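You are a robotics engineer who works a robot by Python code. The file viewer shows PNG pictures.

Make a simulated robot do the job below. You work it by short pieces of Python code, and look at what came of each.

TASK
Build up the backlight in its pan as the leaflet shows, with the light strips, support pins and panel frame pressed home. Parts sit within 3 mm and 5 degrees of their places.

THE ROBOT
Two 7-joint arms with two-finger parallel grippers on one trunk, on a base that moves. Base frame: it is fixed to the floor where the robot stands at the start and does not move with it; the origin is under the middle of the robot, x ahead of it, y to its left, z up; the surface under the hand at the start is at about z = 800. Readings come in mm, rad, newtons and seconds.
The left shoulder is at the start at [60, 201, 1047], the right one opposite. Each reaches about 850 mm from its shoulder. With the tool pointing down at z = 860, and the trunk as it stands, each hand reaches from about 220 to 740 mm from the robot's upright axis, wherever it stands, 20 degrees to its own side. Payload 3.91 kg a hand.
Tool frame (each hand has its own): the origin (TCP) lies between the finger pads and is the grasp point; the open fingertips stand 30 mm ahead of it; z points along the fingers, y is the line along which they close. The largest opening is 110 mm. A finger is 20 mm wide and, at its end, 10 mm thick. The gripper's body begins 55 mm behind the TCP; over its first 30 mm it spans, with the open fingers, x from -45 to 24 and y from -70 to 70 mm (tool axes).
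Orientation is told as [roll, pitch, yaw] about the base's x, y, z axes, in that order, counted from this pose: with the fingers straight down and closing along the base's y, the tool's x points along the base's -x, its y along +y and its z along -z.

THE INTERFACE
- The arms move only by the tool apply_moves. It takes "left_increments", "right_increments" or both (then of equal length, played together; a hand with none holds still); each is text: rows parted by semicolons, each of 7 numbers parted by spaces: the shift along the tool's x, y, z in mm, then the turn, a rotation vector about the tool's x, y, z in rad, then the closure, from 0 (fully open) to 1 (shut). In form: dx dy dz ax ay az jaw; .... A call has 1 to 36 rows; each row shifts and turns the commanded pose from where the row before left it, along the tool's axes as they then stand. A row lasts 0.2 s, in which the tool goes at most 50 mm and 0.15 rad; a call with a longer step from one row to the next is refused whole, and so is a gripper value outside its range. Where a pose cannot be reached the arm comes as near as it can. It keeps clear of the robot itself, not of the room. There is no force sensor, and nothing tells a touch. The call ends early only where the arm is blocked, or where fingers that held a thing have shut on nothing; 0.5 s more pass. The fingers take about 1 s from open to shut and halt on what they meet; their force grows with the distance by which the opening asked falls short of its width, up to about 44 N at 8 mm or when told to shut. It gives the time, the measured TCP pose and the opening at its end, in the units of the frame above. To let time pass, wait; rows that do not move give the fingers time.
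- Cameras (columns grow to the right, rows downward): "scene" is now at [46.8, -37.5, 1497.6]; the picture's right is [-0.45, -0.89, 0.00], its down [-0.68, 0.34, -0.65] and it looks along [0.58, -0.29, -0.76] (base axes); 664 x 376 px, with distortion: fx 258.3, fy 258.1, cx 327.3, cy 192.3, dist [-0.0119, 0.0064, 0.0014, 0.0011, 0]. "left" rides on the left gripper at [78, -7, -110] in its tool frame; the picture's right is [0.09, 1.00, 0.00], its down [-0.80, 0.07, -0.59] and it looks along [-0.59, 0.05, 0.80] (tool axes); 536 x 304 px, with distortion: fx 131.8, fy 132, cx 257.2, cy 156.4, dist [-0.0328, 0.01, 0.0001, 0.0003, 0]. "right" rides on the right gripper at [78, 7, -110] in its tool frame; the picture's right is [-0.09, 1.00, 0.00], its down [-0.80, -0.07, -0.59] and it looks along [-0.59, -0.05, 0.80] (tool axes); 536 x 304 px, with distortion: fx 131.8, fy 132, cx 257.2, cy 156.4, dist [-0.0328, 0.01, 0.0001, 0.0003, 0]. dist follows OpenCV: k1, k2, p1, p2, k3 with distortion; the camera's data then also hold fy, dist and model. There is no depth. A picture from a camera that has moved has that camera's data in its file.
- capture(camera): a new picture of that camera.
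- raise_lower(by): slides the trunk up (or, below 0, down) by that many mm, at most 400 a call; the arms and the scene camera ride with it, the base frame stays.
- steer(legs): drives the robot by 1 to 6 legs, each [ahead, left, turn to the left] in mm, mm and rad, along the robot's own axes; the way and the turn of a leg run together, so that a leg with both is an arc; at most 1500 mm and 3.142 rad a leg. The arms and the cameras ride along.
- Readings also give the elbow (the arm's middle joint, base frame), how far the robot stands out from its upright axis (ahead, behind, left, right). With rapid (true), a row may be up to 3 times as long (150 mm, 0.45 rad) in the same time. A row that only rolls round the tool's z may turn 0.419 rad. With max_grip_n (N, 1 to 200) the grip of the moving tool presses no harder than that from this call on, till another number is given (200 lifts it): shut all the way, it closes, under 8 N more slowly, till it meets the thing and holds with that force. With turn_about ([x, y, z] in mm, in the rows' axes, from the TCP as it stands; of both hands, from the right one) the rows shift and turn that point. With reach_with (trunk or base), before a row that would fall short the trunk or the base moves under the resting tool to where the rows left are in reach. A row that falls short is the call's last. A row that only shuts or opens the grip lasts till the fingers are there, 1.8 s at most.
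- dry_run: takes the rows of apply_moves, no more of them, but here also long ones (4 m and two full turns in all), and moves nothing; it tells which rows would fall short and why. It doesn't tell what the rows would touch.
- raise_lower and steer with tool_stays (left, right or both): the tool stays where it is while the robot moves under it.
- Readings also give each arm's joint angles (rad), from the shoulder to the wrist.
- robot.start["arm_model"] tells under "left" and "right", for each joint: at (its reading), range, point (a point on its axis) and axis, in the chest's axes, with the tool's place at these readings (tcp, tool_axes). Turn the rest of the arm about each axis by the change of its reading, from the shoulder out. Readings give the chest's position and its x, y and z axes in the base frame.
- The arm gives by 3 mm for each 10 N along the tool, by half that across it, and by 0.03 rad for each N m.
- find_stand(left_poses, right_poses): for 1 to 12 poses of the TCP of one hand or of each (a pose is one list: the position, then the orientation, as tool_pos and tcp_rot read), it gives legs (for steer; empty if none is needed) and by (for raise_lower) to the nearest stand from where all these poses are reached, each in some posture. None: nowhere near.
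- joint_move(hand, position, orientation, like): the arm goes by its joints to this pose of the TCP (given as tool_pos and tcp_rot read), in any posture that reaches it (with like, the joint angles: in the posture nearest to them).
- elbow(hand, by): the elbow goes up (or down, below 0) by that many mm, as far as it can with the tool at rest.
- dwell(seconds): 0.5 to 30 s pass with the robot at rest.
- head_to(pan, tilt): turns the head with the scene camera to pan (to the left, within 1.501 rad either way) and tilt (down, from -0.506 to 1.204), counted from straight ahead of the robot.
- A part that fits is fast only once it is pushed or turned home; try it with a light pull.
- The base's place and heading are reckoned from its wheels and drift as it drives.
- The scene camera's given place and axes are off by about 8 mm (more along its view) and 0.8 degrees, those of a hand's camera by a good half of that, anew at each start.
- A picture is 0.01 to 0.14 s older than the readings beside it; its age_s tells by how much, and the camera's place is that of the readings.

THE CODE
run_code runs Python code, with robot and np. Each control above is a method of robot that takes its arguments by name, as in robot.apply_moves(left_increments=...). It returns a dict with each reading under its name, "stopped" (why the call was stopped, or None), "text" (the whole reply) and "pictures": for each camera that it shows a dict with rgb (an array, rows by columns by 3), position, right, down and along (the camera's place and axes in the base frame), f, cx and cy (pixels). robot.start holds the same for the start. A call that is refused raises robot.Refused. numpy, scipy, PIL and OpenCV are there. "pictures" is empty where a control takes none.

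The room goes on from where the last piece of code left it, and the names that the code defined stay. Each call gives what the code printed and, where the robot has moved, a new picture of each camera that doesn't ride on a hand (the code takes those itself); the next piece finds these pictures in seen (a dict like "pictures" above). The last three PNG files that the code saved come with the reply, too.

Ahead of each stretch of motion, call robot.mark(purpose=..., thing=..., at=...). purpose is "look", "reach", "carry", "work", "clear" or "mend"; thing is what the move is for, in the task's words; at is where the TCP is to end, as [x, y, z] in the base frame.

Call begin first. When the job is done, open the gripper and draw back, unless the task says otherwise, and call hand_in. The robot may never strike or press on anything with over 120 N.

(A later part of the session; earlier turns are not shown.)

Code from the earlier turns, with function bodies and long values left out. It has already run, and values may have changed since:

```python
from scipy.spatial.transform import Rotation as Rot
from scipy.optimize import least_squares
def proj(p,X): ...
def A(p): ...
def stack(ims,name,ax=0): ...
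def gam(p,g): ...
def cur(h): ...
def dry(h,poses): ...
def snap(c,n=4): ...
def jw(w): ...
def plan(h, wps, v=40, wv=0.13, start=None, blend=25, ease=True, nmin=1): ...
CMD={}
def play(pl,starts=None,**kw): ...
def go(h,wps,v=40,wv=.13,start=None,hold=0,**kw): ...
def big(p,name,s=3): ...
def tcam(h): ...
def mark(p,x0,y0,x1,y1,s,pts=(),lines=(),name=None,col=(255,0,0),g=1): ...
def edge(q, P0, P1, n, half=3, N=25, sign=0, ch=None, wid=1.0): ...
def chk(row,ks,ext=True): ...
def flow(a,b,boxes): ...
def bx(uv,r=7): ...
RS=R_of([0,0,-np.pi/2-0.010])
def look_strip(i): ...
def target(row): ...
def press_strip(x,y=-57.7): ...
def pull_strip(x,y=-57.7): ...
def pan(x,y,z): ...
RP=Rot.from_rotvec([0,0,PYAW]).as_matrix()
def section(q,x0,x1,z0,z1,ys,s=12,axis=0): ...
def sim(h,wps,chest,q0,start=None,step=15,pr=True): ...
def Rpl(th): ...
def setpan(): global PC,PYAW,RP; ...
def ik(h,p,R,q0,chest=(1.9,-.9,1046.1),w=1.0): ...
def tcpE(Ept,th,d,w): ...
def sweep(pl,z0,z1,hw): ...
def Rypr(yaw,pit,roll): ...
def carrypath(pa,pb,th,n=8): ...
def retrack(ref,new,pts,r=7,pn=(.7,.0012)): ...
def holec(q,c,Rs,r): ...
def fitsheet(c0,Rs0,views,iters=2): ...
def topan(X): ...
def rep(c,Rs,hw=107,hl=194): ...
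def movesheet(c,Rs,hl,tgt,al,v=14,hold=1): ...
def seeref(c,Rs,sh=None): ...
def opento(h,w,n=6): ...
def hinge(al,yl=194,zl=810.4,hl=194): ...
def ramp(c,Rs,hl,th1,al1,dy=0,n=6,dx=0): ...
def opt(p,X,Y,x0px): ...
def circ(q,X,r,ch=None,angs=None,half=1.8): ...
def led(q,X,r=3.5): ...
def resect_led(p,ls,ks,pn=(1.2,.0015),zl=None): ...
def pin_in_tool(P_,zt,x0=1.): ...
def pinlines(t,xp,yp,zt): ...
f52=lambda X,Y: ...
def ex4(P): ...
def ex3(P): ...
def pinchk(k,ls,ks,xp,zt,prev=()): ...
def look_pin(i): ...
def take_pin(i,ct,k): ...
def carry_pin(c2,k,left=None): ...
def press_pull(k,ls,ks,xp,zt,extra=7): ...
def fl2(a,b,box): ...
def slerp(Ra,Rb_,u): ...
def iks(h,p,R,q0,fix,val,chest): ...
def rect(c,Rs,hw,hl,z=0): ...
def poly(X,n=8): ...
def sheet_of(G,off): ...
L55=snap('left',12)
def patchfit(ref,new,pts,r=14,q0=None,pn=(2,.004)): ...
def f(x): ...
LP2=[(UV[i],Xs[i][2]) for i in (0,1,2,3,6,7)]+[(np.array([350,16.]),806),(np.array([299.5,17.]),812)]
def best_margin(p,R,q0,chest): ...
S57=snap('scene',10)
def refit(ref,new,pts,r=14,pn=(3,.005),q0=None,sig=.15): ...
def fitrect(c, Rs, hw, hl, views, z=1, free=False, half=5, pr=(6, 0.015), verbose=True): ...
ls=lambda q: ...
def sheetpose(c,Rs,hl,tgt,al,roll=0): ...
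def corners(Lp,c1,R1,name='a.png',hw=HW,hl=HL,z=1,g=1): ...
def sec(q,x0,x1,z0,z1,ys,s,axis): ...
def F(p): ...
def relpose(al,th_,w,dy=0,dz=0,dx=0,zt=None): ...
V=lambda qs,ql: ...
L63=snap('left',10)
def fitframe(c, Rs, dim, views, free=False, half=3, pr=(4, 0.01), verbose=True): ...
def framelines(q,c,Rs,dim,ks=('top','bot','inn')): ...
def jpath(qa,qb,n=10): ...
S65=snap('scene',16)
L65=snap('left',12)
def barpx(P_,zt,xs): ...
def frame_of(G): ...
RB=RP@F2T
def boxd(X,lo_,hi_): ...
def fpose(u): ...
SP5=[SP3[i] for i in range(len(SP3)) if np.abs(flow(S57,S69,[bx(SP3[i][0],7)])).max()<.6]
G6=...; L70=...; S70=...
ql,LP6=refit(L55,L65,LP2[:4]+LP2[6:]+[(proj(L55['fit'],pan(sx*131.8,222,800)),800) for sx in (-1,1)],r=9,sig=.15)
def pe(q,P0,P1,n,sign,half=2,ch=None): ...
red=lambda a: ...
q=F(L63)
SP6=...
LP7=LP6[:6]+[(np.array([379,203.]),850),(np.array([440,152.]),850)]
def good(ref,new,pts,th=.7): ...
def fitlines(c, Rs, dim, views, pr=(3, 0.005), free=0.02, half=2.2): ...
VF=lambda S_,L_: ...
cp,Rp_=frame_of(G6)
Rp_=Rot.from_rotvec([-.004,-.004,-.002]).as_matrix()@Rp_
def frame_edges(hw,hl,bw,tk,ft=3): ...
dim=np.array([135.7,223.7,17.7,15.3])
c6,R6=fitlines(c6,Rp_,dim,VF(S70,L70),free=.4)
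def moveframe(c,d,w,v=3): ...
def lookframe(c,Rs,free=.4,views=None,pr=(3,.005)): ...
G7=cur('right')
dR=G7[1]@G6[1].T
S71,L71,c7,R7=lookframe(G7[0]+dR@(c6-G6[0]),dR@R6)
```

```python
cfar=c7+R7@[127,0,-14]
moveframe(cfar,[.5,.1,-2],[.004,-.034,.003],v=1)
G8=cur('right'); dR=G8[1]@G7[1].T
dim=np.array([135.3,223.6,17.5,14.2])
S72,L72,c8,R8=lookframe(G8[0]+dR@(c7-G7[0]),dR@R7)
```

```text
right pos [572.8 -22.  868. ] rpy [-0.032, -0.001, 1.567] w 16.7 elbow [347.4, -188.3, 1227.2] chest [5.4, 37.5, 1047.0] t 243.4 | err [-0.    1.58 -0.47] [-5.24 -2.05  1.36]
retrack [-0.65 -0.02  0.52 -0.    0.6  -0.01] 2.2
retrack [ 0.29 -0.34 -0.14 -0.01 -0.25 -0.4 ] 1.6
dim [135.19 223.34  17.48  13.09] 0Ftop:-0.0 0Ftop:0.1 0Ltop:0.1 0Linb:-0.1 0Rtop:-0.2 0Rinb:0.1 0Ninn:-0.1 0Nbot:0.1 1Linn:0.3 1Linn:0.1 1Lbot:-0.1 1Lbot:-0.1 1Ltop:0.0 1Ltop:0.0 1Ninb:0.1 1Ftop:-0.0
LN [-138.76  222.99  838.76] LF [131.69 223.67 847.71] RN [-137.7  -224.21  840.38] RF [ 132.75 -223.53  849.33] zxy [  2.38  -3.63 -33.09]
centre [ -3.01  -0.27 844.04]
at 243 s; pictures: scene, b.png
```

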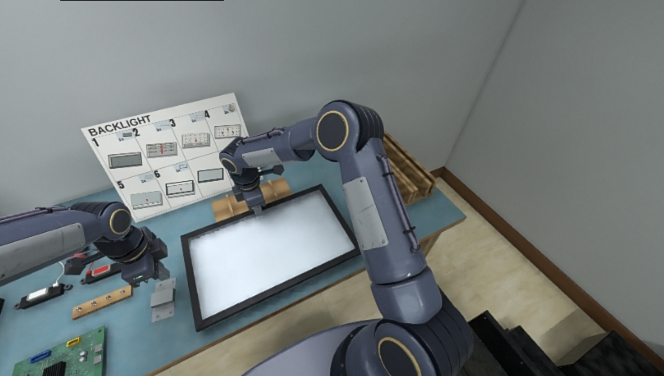

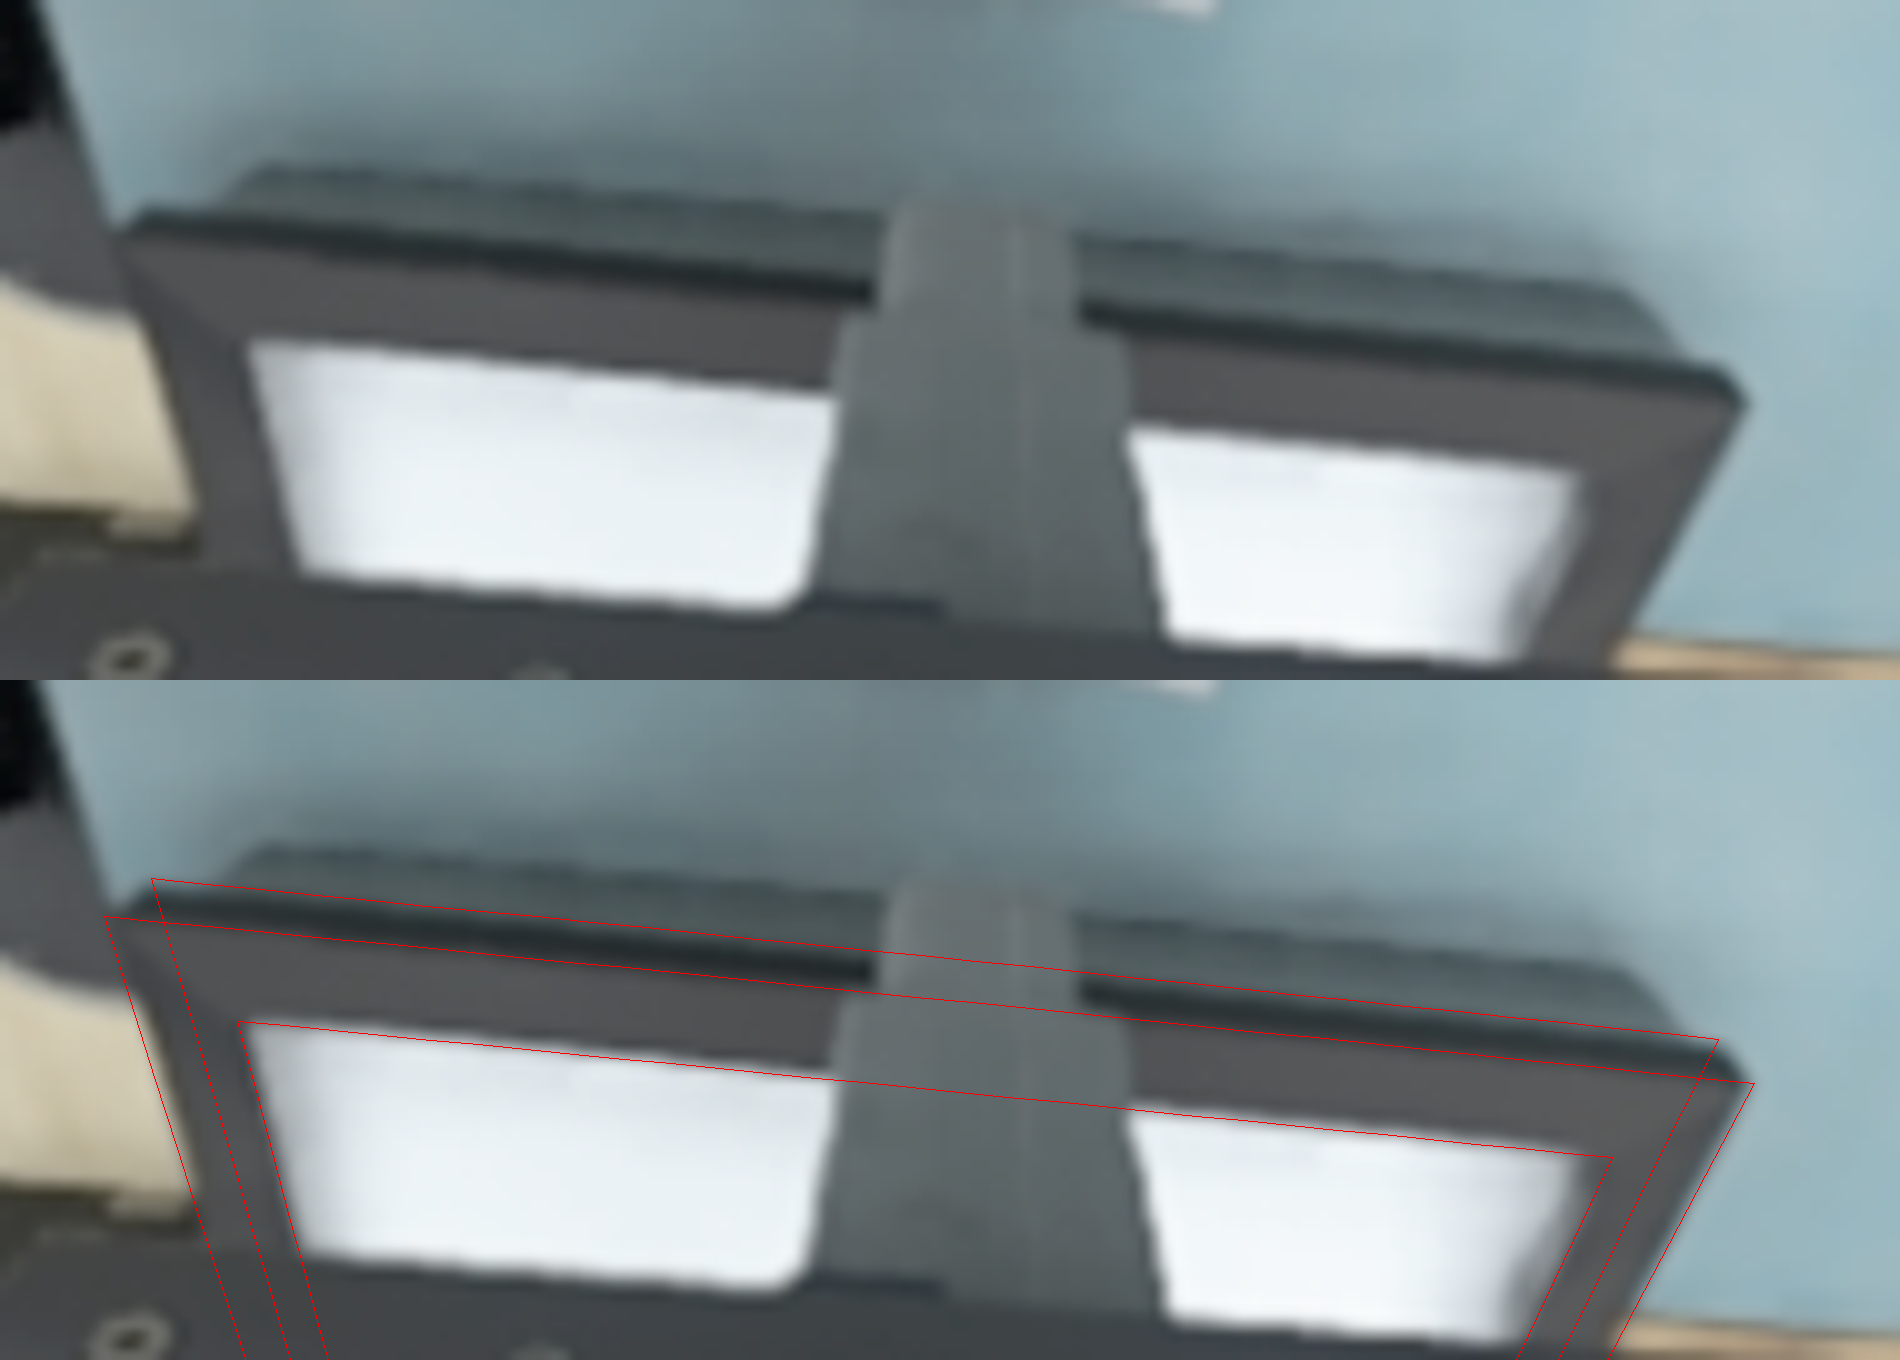

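```python
moveframe(c8,[3.0,-.2,-.8],[.001,0,-.001],v=1.2)
G9=cur('right'); dR=G9[1]@G8[1].T
dim=np.array([135.2,223.3,17.4,13.4])
S73,L73,c9,R9=lookframe(G9[0]+dR@(c8-G8[0]),dR@R8)
```

```text
right pos [575.2 -22.5 867.3] rpy [-0.029, -0.003, 1.563] w 16.7 elbow [346.2, -188.4, 1225.1] chest [5.4, 37.5, 1047.0] t 244.7 | err [-0.6   1.46 -0.37] [-4.22  0.95 -1.63]
retrack [-0.49 -0.11  0.55 -0.18  0.56  0.3 ] 2.5
retrack [ 0.33 -0.32 -0.17 -0.25 -0.38 -0.37] 1.6
dim [135.28 223.36  17.54  13.06] 0Ftop:-0.2 0Ftop:0.2 0Ltop:0.1 0Linb:-0.0 0Rtop:-0.1 0Rinb:0.1 0Ninn:-0.2 0Nbot:0.2 1Linn:0.2 1Linn:0.2 1Lbot:-0.1 1Lbot:-0.2 1Ltop:0.1 1Ltop:-0.0 1Ninb:0.0 1Ftop:-0.0
LN [-135.74  222.76  838.78] LF [134.52 222.77 847.3 ] RN [-135.79 -223.84  840.69] RF [ 134.48 -223.83  849.21] zxy [ -0.11  -4.27 -31.5 ]
centre [ -0.63  -0.53 843.99]
at 245 s; pictures: scene, b.png
```

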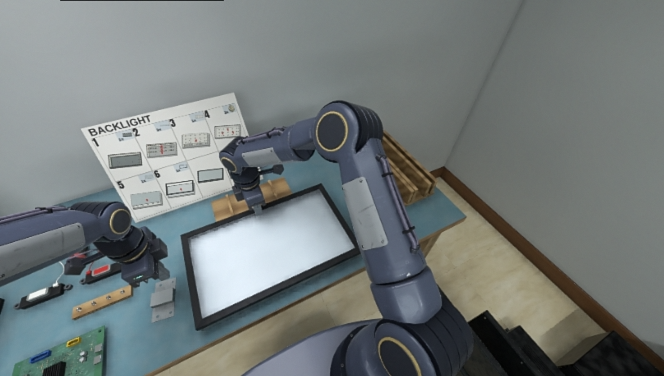

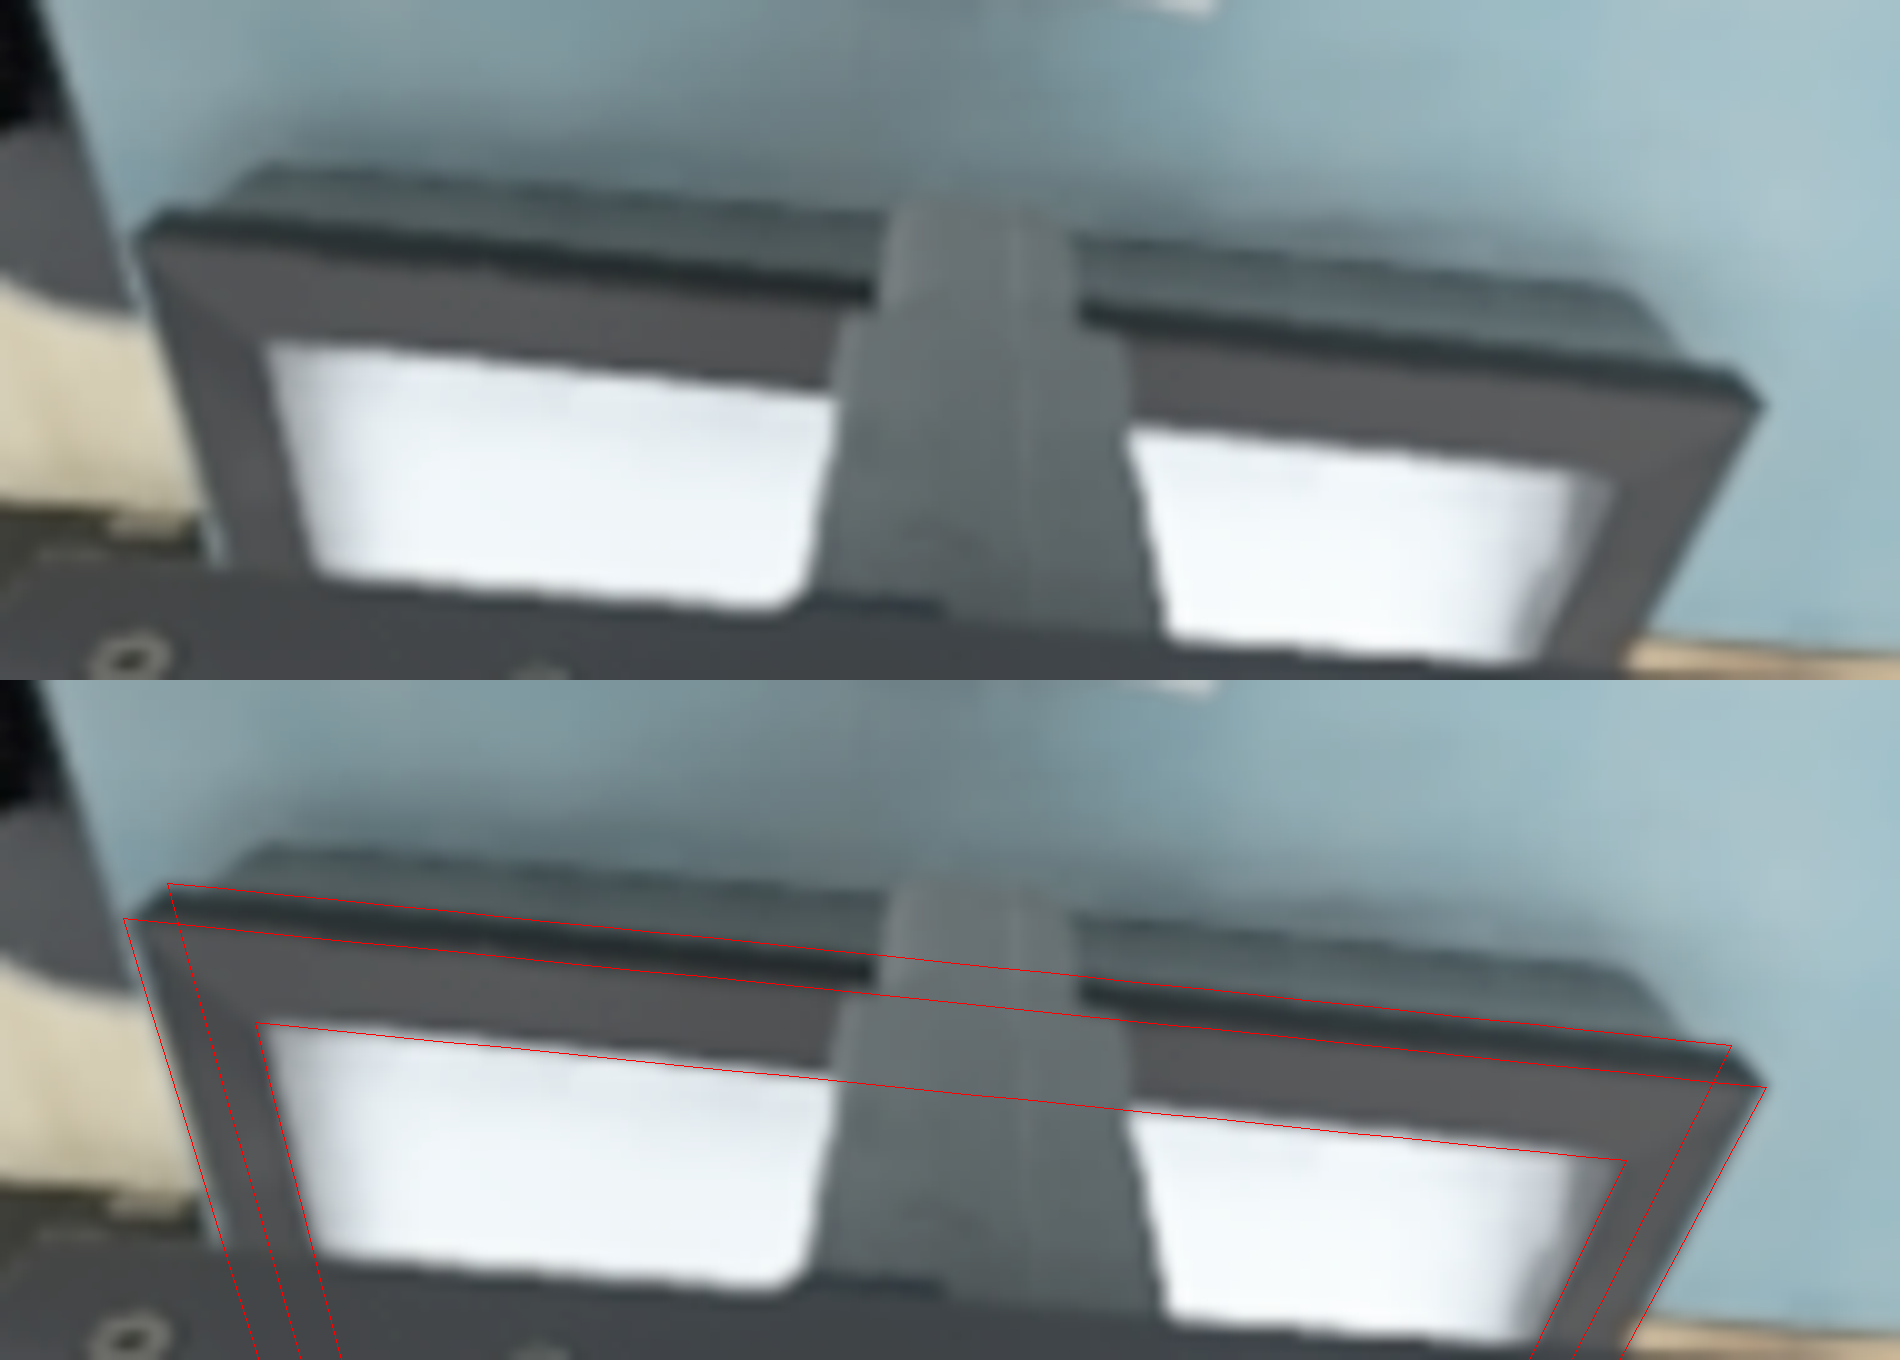

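```python
moveframe(c9+R9@[127,0,-10],[.7,.4,-5.6],[.002,.011,0],v=1.5)
G10=cur('right'); dR=G10[1]@G9[1].T
S74,L74,c10,R10_=lookframe(G10[0]+dR@(c9-G9[0]),dR@R9)
```

```text
right pos [576.  -23.1 862.6] rpy [-0.014, -0.004, 1.565] w 16.7 elbow [354.2, -190.7, 1217.5] chest [5.3, 37.4, 1047.0] t 246.2 | err [-0.83  0.53  0.53] [-5.13  4.94  0.49]
retrack [-0.35 -0.2   0.37 -0.23  0.63  0.27] 1.1
retrack [ 0.19 -0.28 -0.12 -0.12 -0.1  -0.27] 1.3
dim [135.29 223.35  17.47  13.23] 0Ftop:-0.2 0Ftop:0.2 0Ltop:0.2 0Linb:-0.1 0Rtop:-0.1 0Rinb:0.1 0Ninn:-0.2 0Nbot:0.2 1Linn:0.4 1Linn:0.1 1Lbot:-0.0 1Lbot:-0.1 1Ltop:-0.2 1Ltop:0.1 1Ninb:0.1 1Ftop:-0.1
LN [-134.86  223.31  838.61] LF [135.52 222.93 842.09] RN [-135.5  -223.29  839.74] RF [ 134.88 -223.67  843.22] zxy [ -1.43  -2.53 -12.87]
centre [  0.01  -0.18 840.91]
at 246 s; pictures: scene, b.png
```

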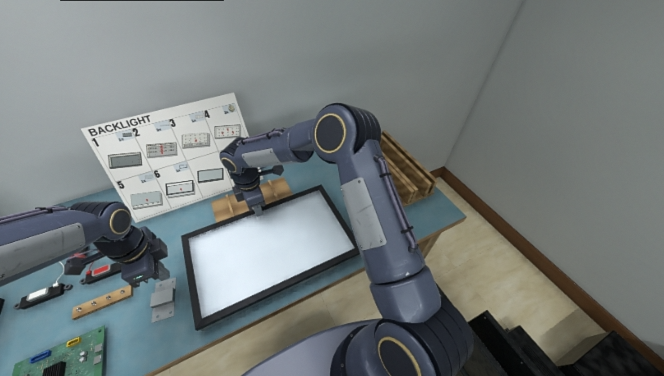

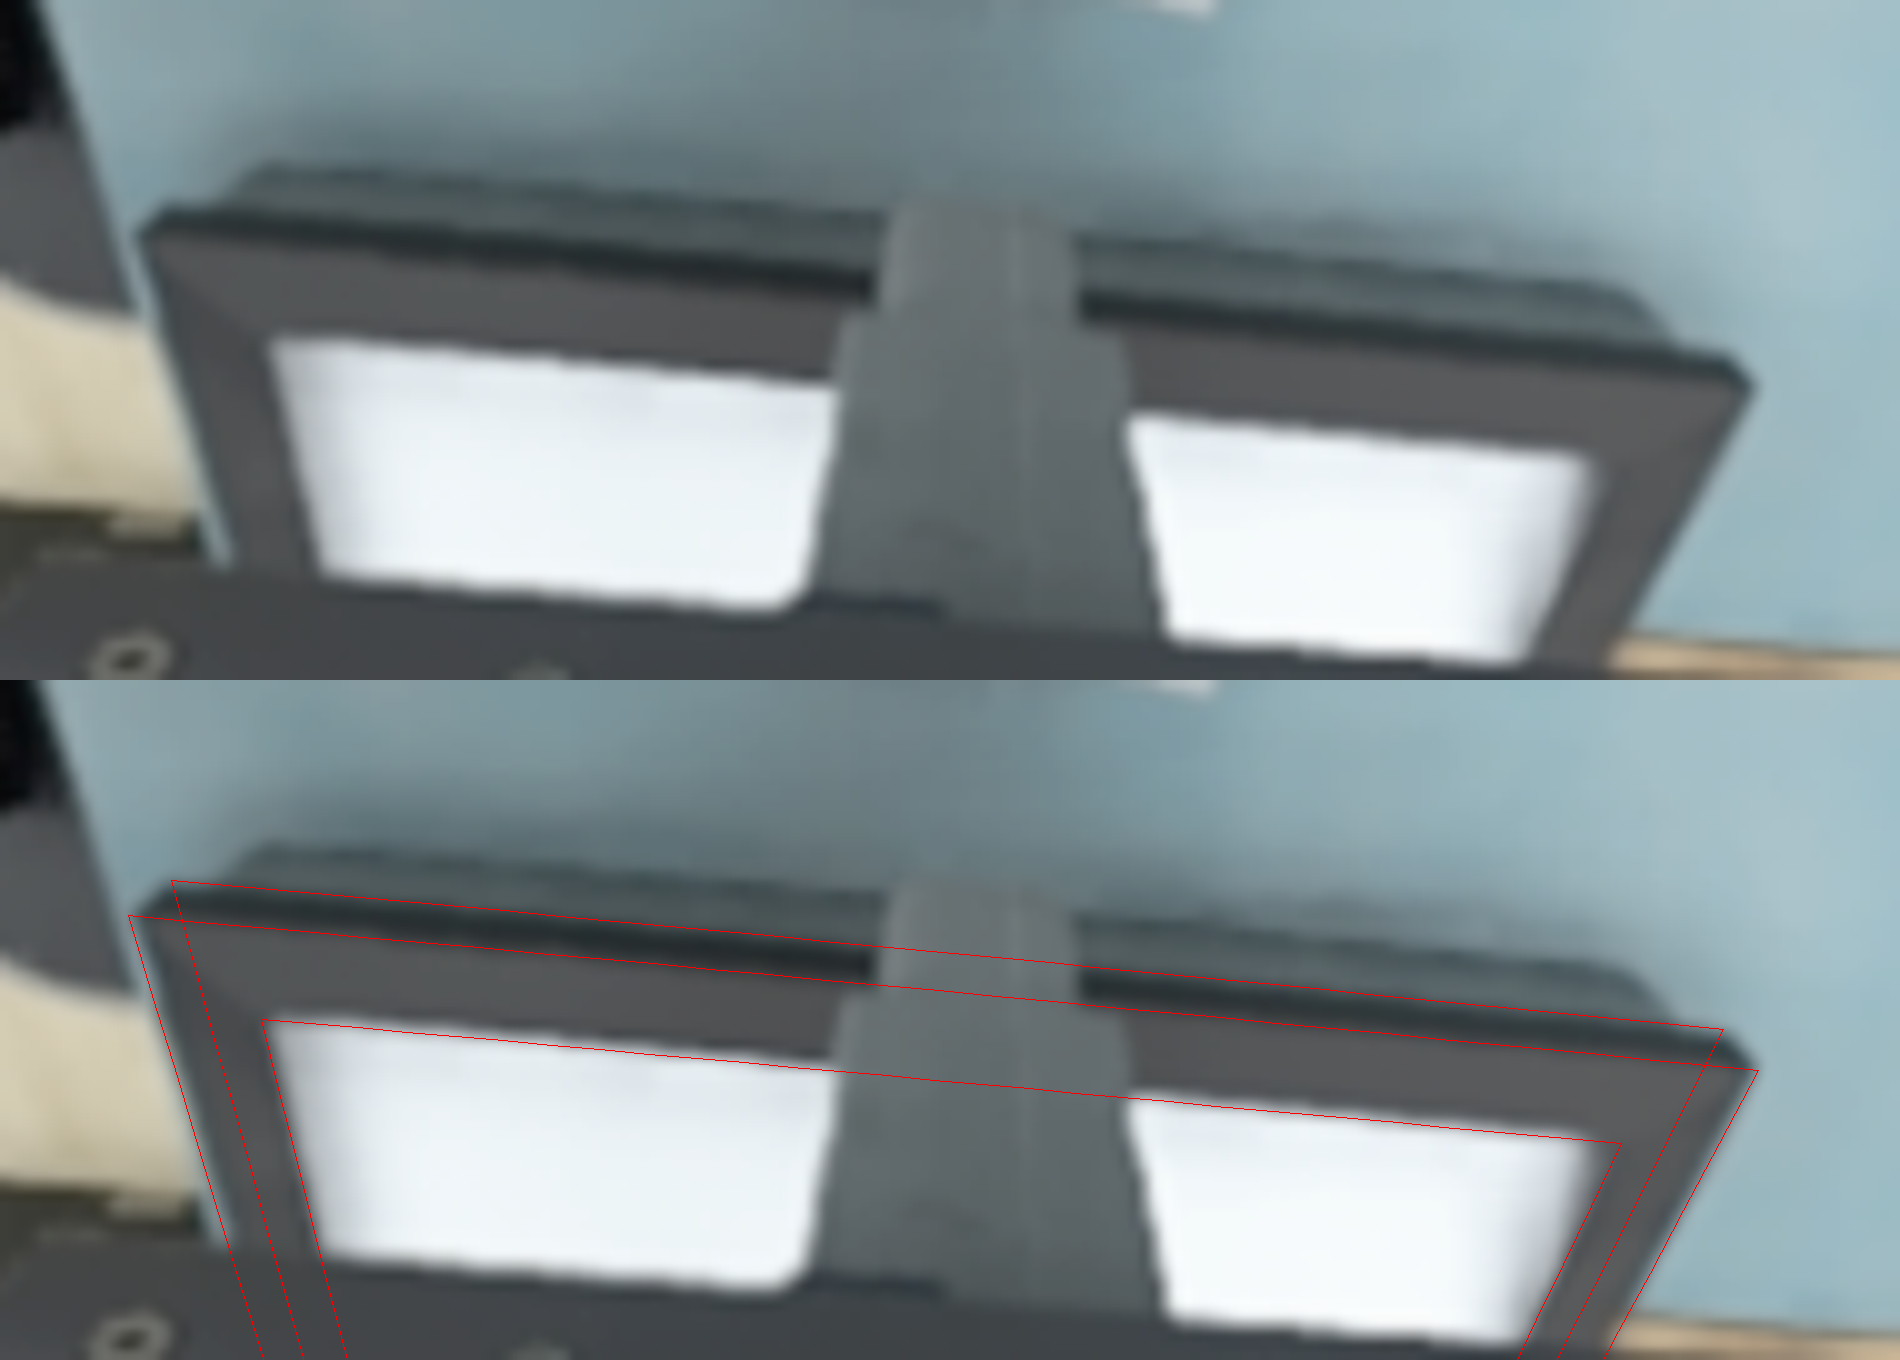

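```python
robot.mark(purpose='clear',thing='panel frame',at=[576,-23,863])
p,R=CMD['right']
play({'right':[(p+[0,0,.4],R,jw(21)),(p+[0,0,.4],R,jw(26)),(p+[0,0,.4],R,jw(26))]},{'right':CMD['right']})
S75,L75,c11,R11_=lookframe(pan(0,0,837),RP)
E7_=snap('right',12); big(E7_,'a.png',3)
```

```text
right pos [577.2 -22.  863.4] rpy [-0.014, -0.01, 1.561] w 25.7 elbow [353.5, -189.8, 1222.5] chest [5.5, 37.5, 1047.0] t 247.8 | err [0.37 1.63 0.93] [ 0.88  4.9  -3.5 ]
retrack [-0.69 -0.08  0.54 -0.07  0.64  0.07] 2.4
retrack [ 0.3  -0.3  -0.18 -0.07 -0.25 -0.38] 1.4
dim [135.29 223.35  17.46  13.17] 0Ftop:-0.2 0Ftop:0.3 0Ltop:0.1 0Linb:-0.1 0Rtop:-0.1 0Rinb:0.1 0Ninn:-0.2 0Nbot:0.2 1Linn:0.3 1Linn:0.2 1Lbot:-0.0 1Lbot:-0.2 1Ltop:-0.3 1Ltop:0.0 1Ninb:0.1 1Ftop:-0.1
LN [-134.98  223.41  837.8 ] LF [135.42 223.16 837.46] RN [-135.39 -223.19  839.43] RF [ 135.01 -223.44  839.09] zxy [-0.92 -3.65  1.27]
centre [  0.01  -0.01 838.44]
at 248 s; pictures: scene, b.png, a.png
```

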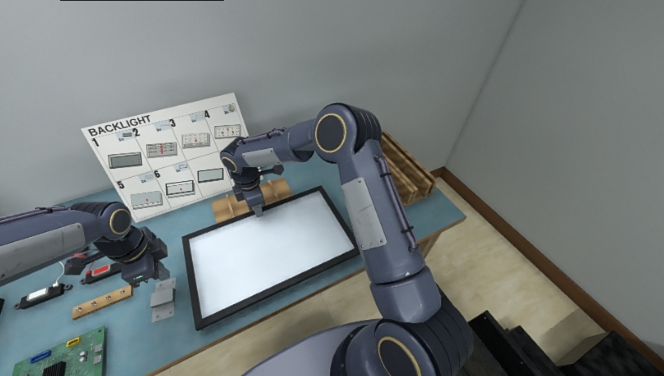

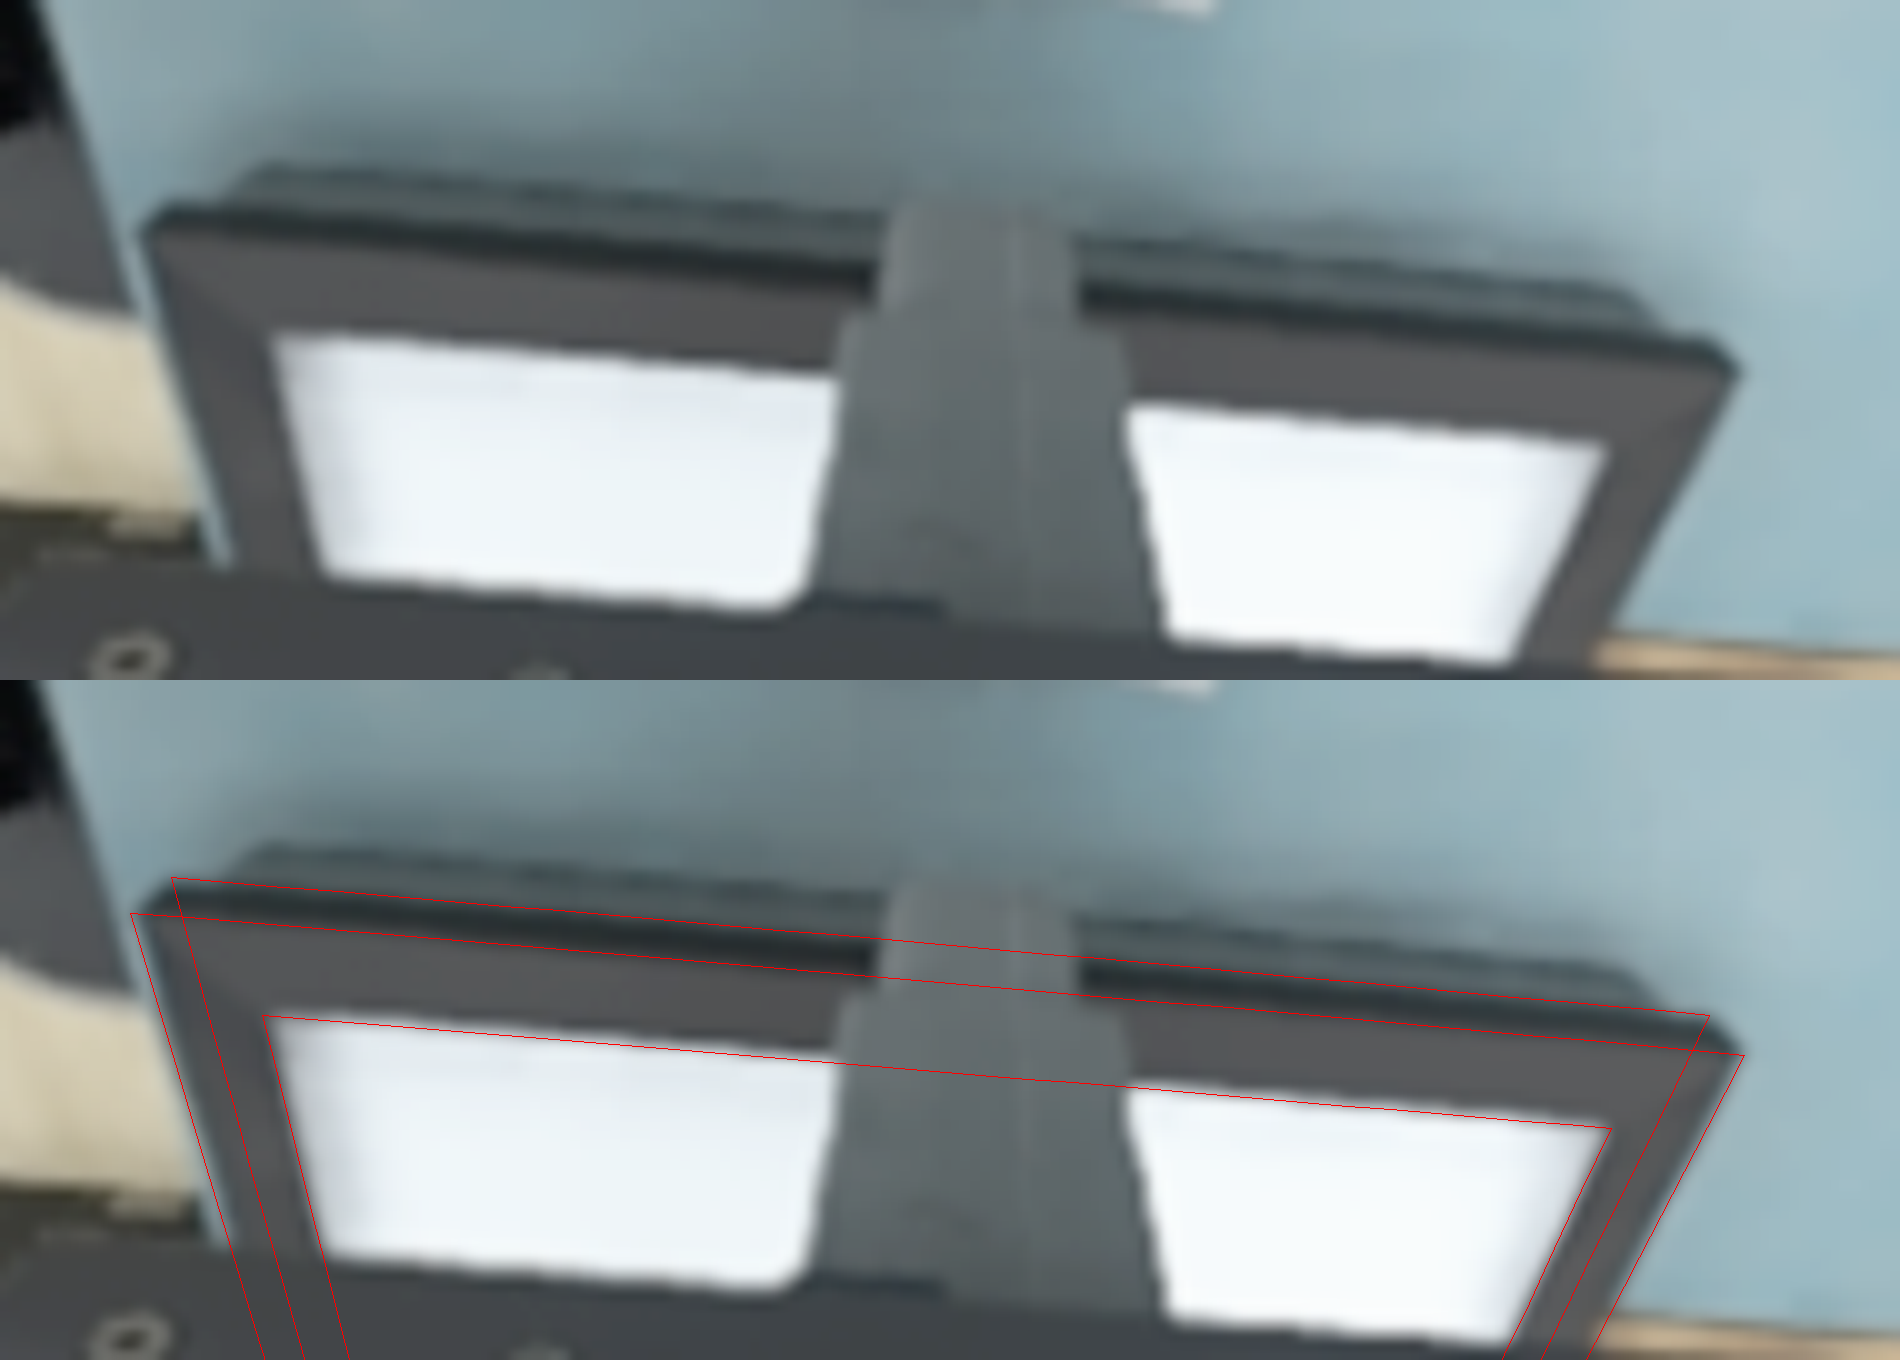

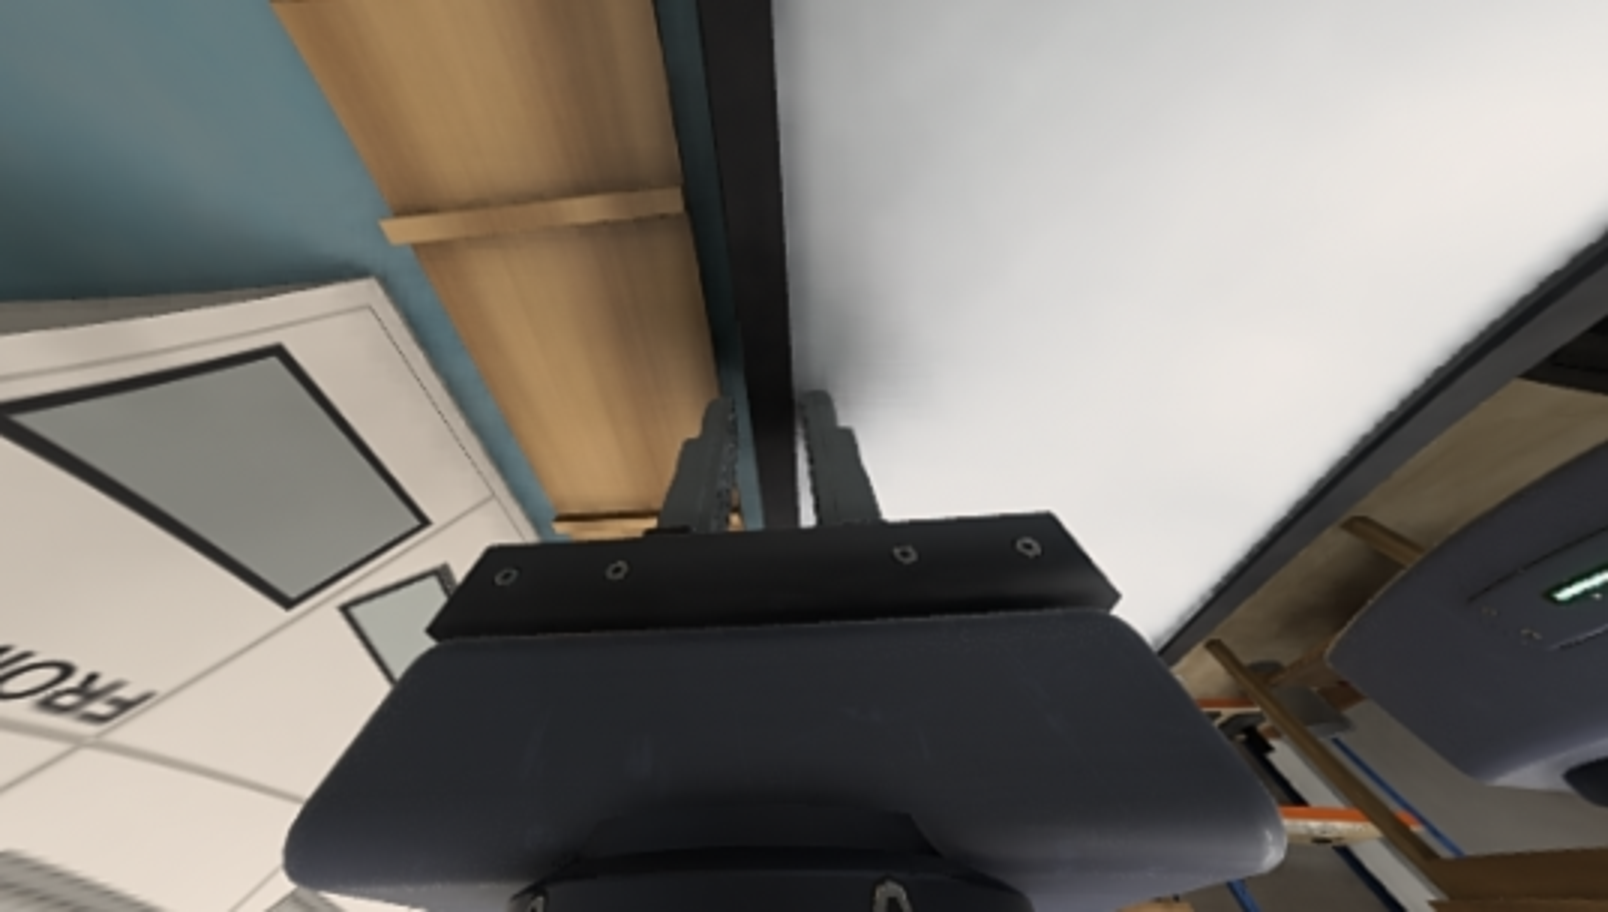

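```python
PR=pan(126.5,-120,876); PL=pan(-126.5,120,876)
robot.mark(purpose='reach',thing='panel frame',at=[float(PR[0]),float(PR[1]),869])
p,R=CMD['right']
WR=[(p+[0,0,16],RB,None,9),(p+[0,-25,24],RB,jw(18),20),(PR+[0,12,10],RB,1,22),(PR,RB,1,7)]
WL=[(PL+[10,11,12],RS,1,28),(PL,RS,1,7)]
r=dry('left',[w[:3] for w in WL]+[(PL-[0,0,24],RS,1)])
if 'every row' in r['text']:
    pl={'right':plan('right',WR,start=CMD['right']),'left':plan('left',WL,start=CMD['left'])}
    n=max(map(len,pl.values())); pl={h:v+[v[-1]]*(n+1-len(v)) for h,v in pl.items()}
    play(pl,dict(CMD))
    E8_=snap('right',12); L76=snap('left',12); S76=snap('scene',12)
    b=barpx(E8_,38,np.arange(100,50,-12)) if 0 else 0
    stack([mark(E8_,0,0,536,230,3,g=.7),mark(L76,0,0,536,230,3,g=.7)],'a.png')
    ims=[]
    for h,P_ in (('right',E8_),('left',L76)):
        t=A(tcam(h)); t['rgb']=gam(P_,.6)['rgb']; zt=cur(h)[0][2]-838
        e1=edge(t,[35,-8.7,zt],[80,-8.7,zt],[0,-1,0],half=5,N=5,sign=1); e2=edge(t,[35,8.7,zt],[80,8.7,zt],[0,1,0],half=5,N=5,sign=1); print(h,e1[:,1],e2[:,1])
```

```text
every row is in reach
right pos [ 574.  -142.8  876.5] rpy [0.004, 0.001, 1.563] w 0.1 elbow [329.4, -260.8, 1234.4] chest [5.3, 37.7, 1047.6] t 250.4 | err [-0.21  0.16  0.5 ] [-0.96  4.01  2.5 ]
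left pos [322.9 100.3 877.9] rpy [-0.002, 0.0, -1.582] w 0.3 elbow [239.8, 268.0, 1333.4] chest [5.3, 37.7, 1047.6] t 250.4 | err [-0.8   0.67  1.9 ] [ 0.02  2.   -1.2 ]
right [-10.23 -10.34 -10.2  -10.12 -10.08] [7.01 6.87 6.8  6.85 6.97]
left [-7.47 -7.5  -7.64 -7.64 -7.21] [ 9.96  9.93  9.99 10.11 10.19]
at 250 s; pictures: scene, a.png
```

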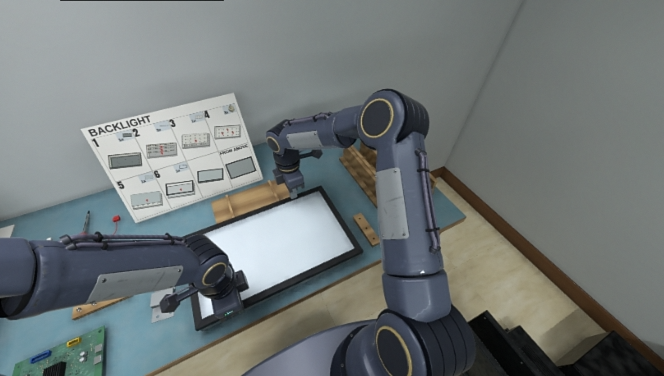

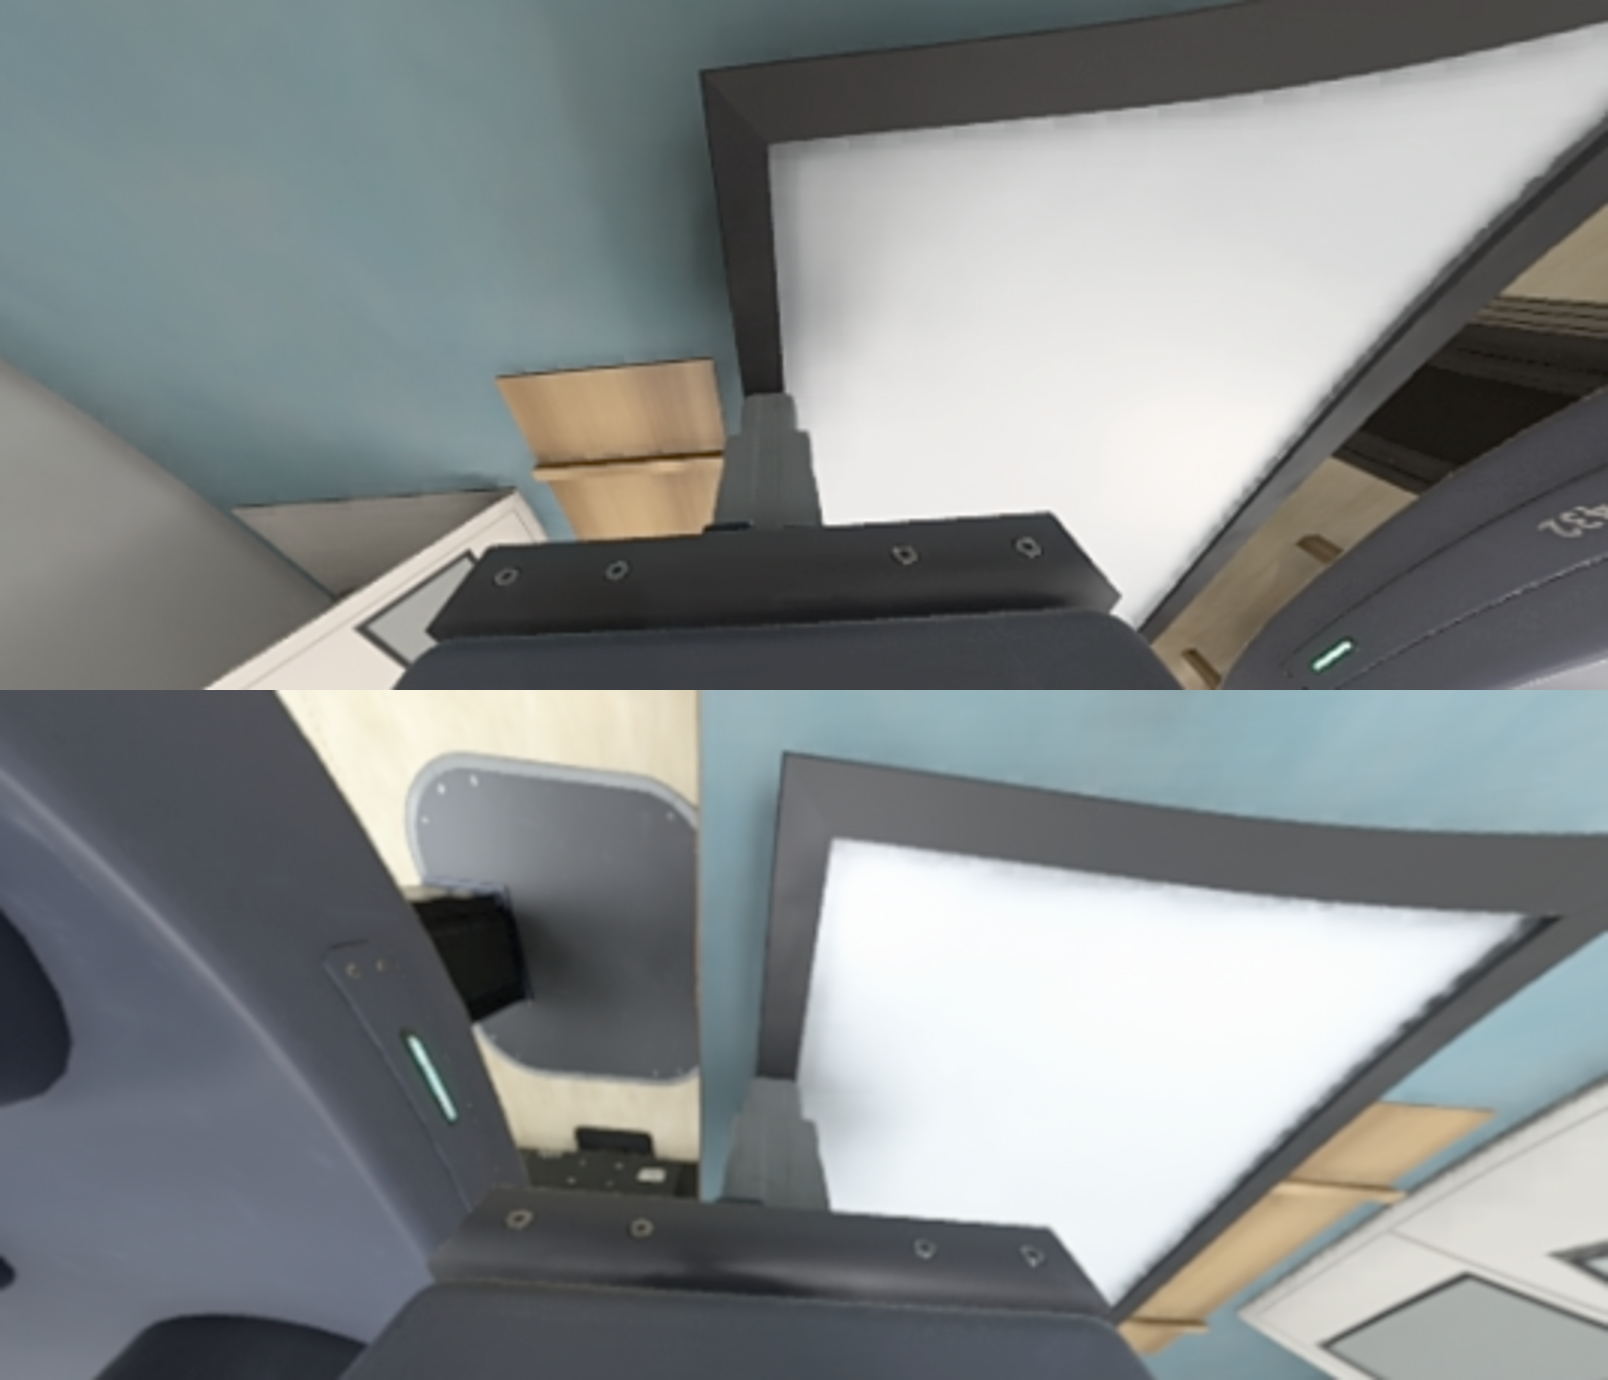

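```python
robot.mark(purpose='work',thing='panel frame',at=[float(PR[0]),float(PR[1]),864.5])
def both(dR_,dL_,v=3,hold=2):
    pl={'right':plan('right',[(CMD['right'][0]+d,CMD['right'][1],None) for d in dR_],v=v,start=CMD['right']),'left':plan('left',[(CMD['left'][0]+d,CMD['left'][1],None) for d in dL_],v=v,start=CMD['left'])}
    n=max(map(len,pl.values())); pl={h:v_+[v_[-1]]*(n+hold-len(v_)) for h,v_ in pl.items()}
    return play(pl,dict(CMD))
r=both([[1.5,0,-6],[1.5,0,-20.5]],[[1,0,-6],[1,0,-20.5]])
E9_=snap('right',12); L77=snap('left',12); S77=snap('scene',12)
stack([mark(E9_,0,0,536,230,3,g=.7),mark(L77,0,0,536,230,3,g=.7)],'a.png'); print(CMD['right'][0],CMD['left'][0])
```

```text
right pos [ 575.  -141.7  866. ] rpy [-0.004, -0.001, 1.56] w 0.1 elbow [333.0, -261.3, 1227.1] chest [1.6, 37.0, 1048.3] t 252.5 | err [-0.71  1.26 10.5 ] [ 0.96 -4.01 -0.5 ]
left pos [323.1 100.8 866.5] rpy [0.007, 0.0, -1.582] w 0.3 elbow [252.3, 262.3, 1327.9] chest [1.6, 37.0, 1048.3] t 252.5 | err [-1.6   1.17 11.  ] [-0.07 -7.   -1.2 ]
[ 575.71 -142.96  855.5 ] [324.7   99.63 855.5 ]
at 253 s; pictures: scene, a.png
```

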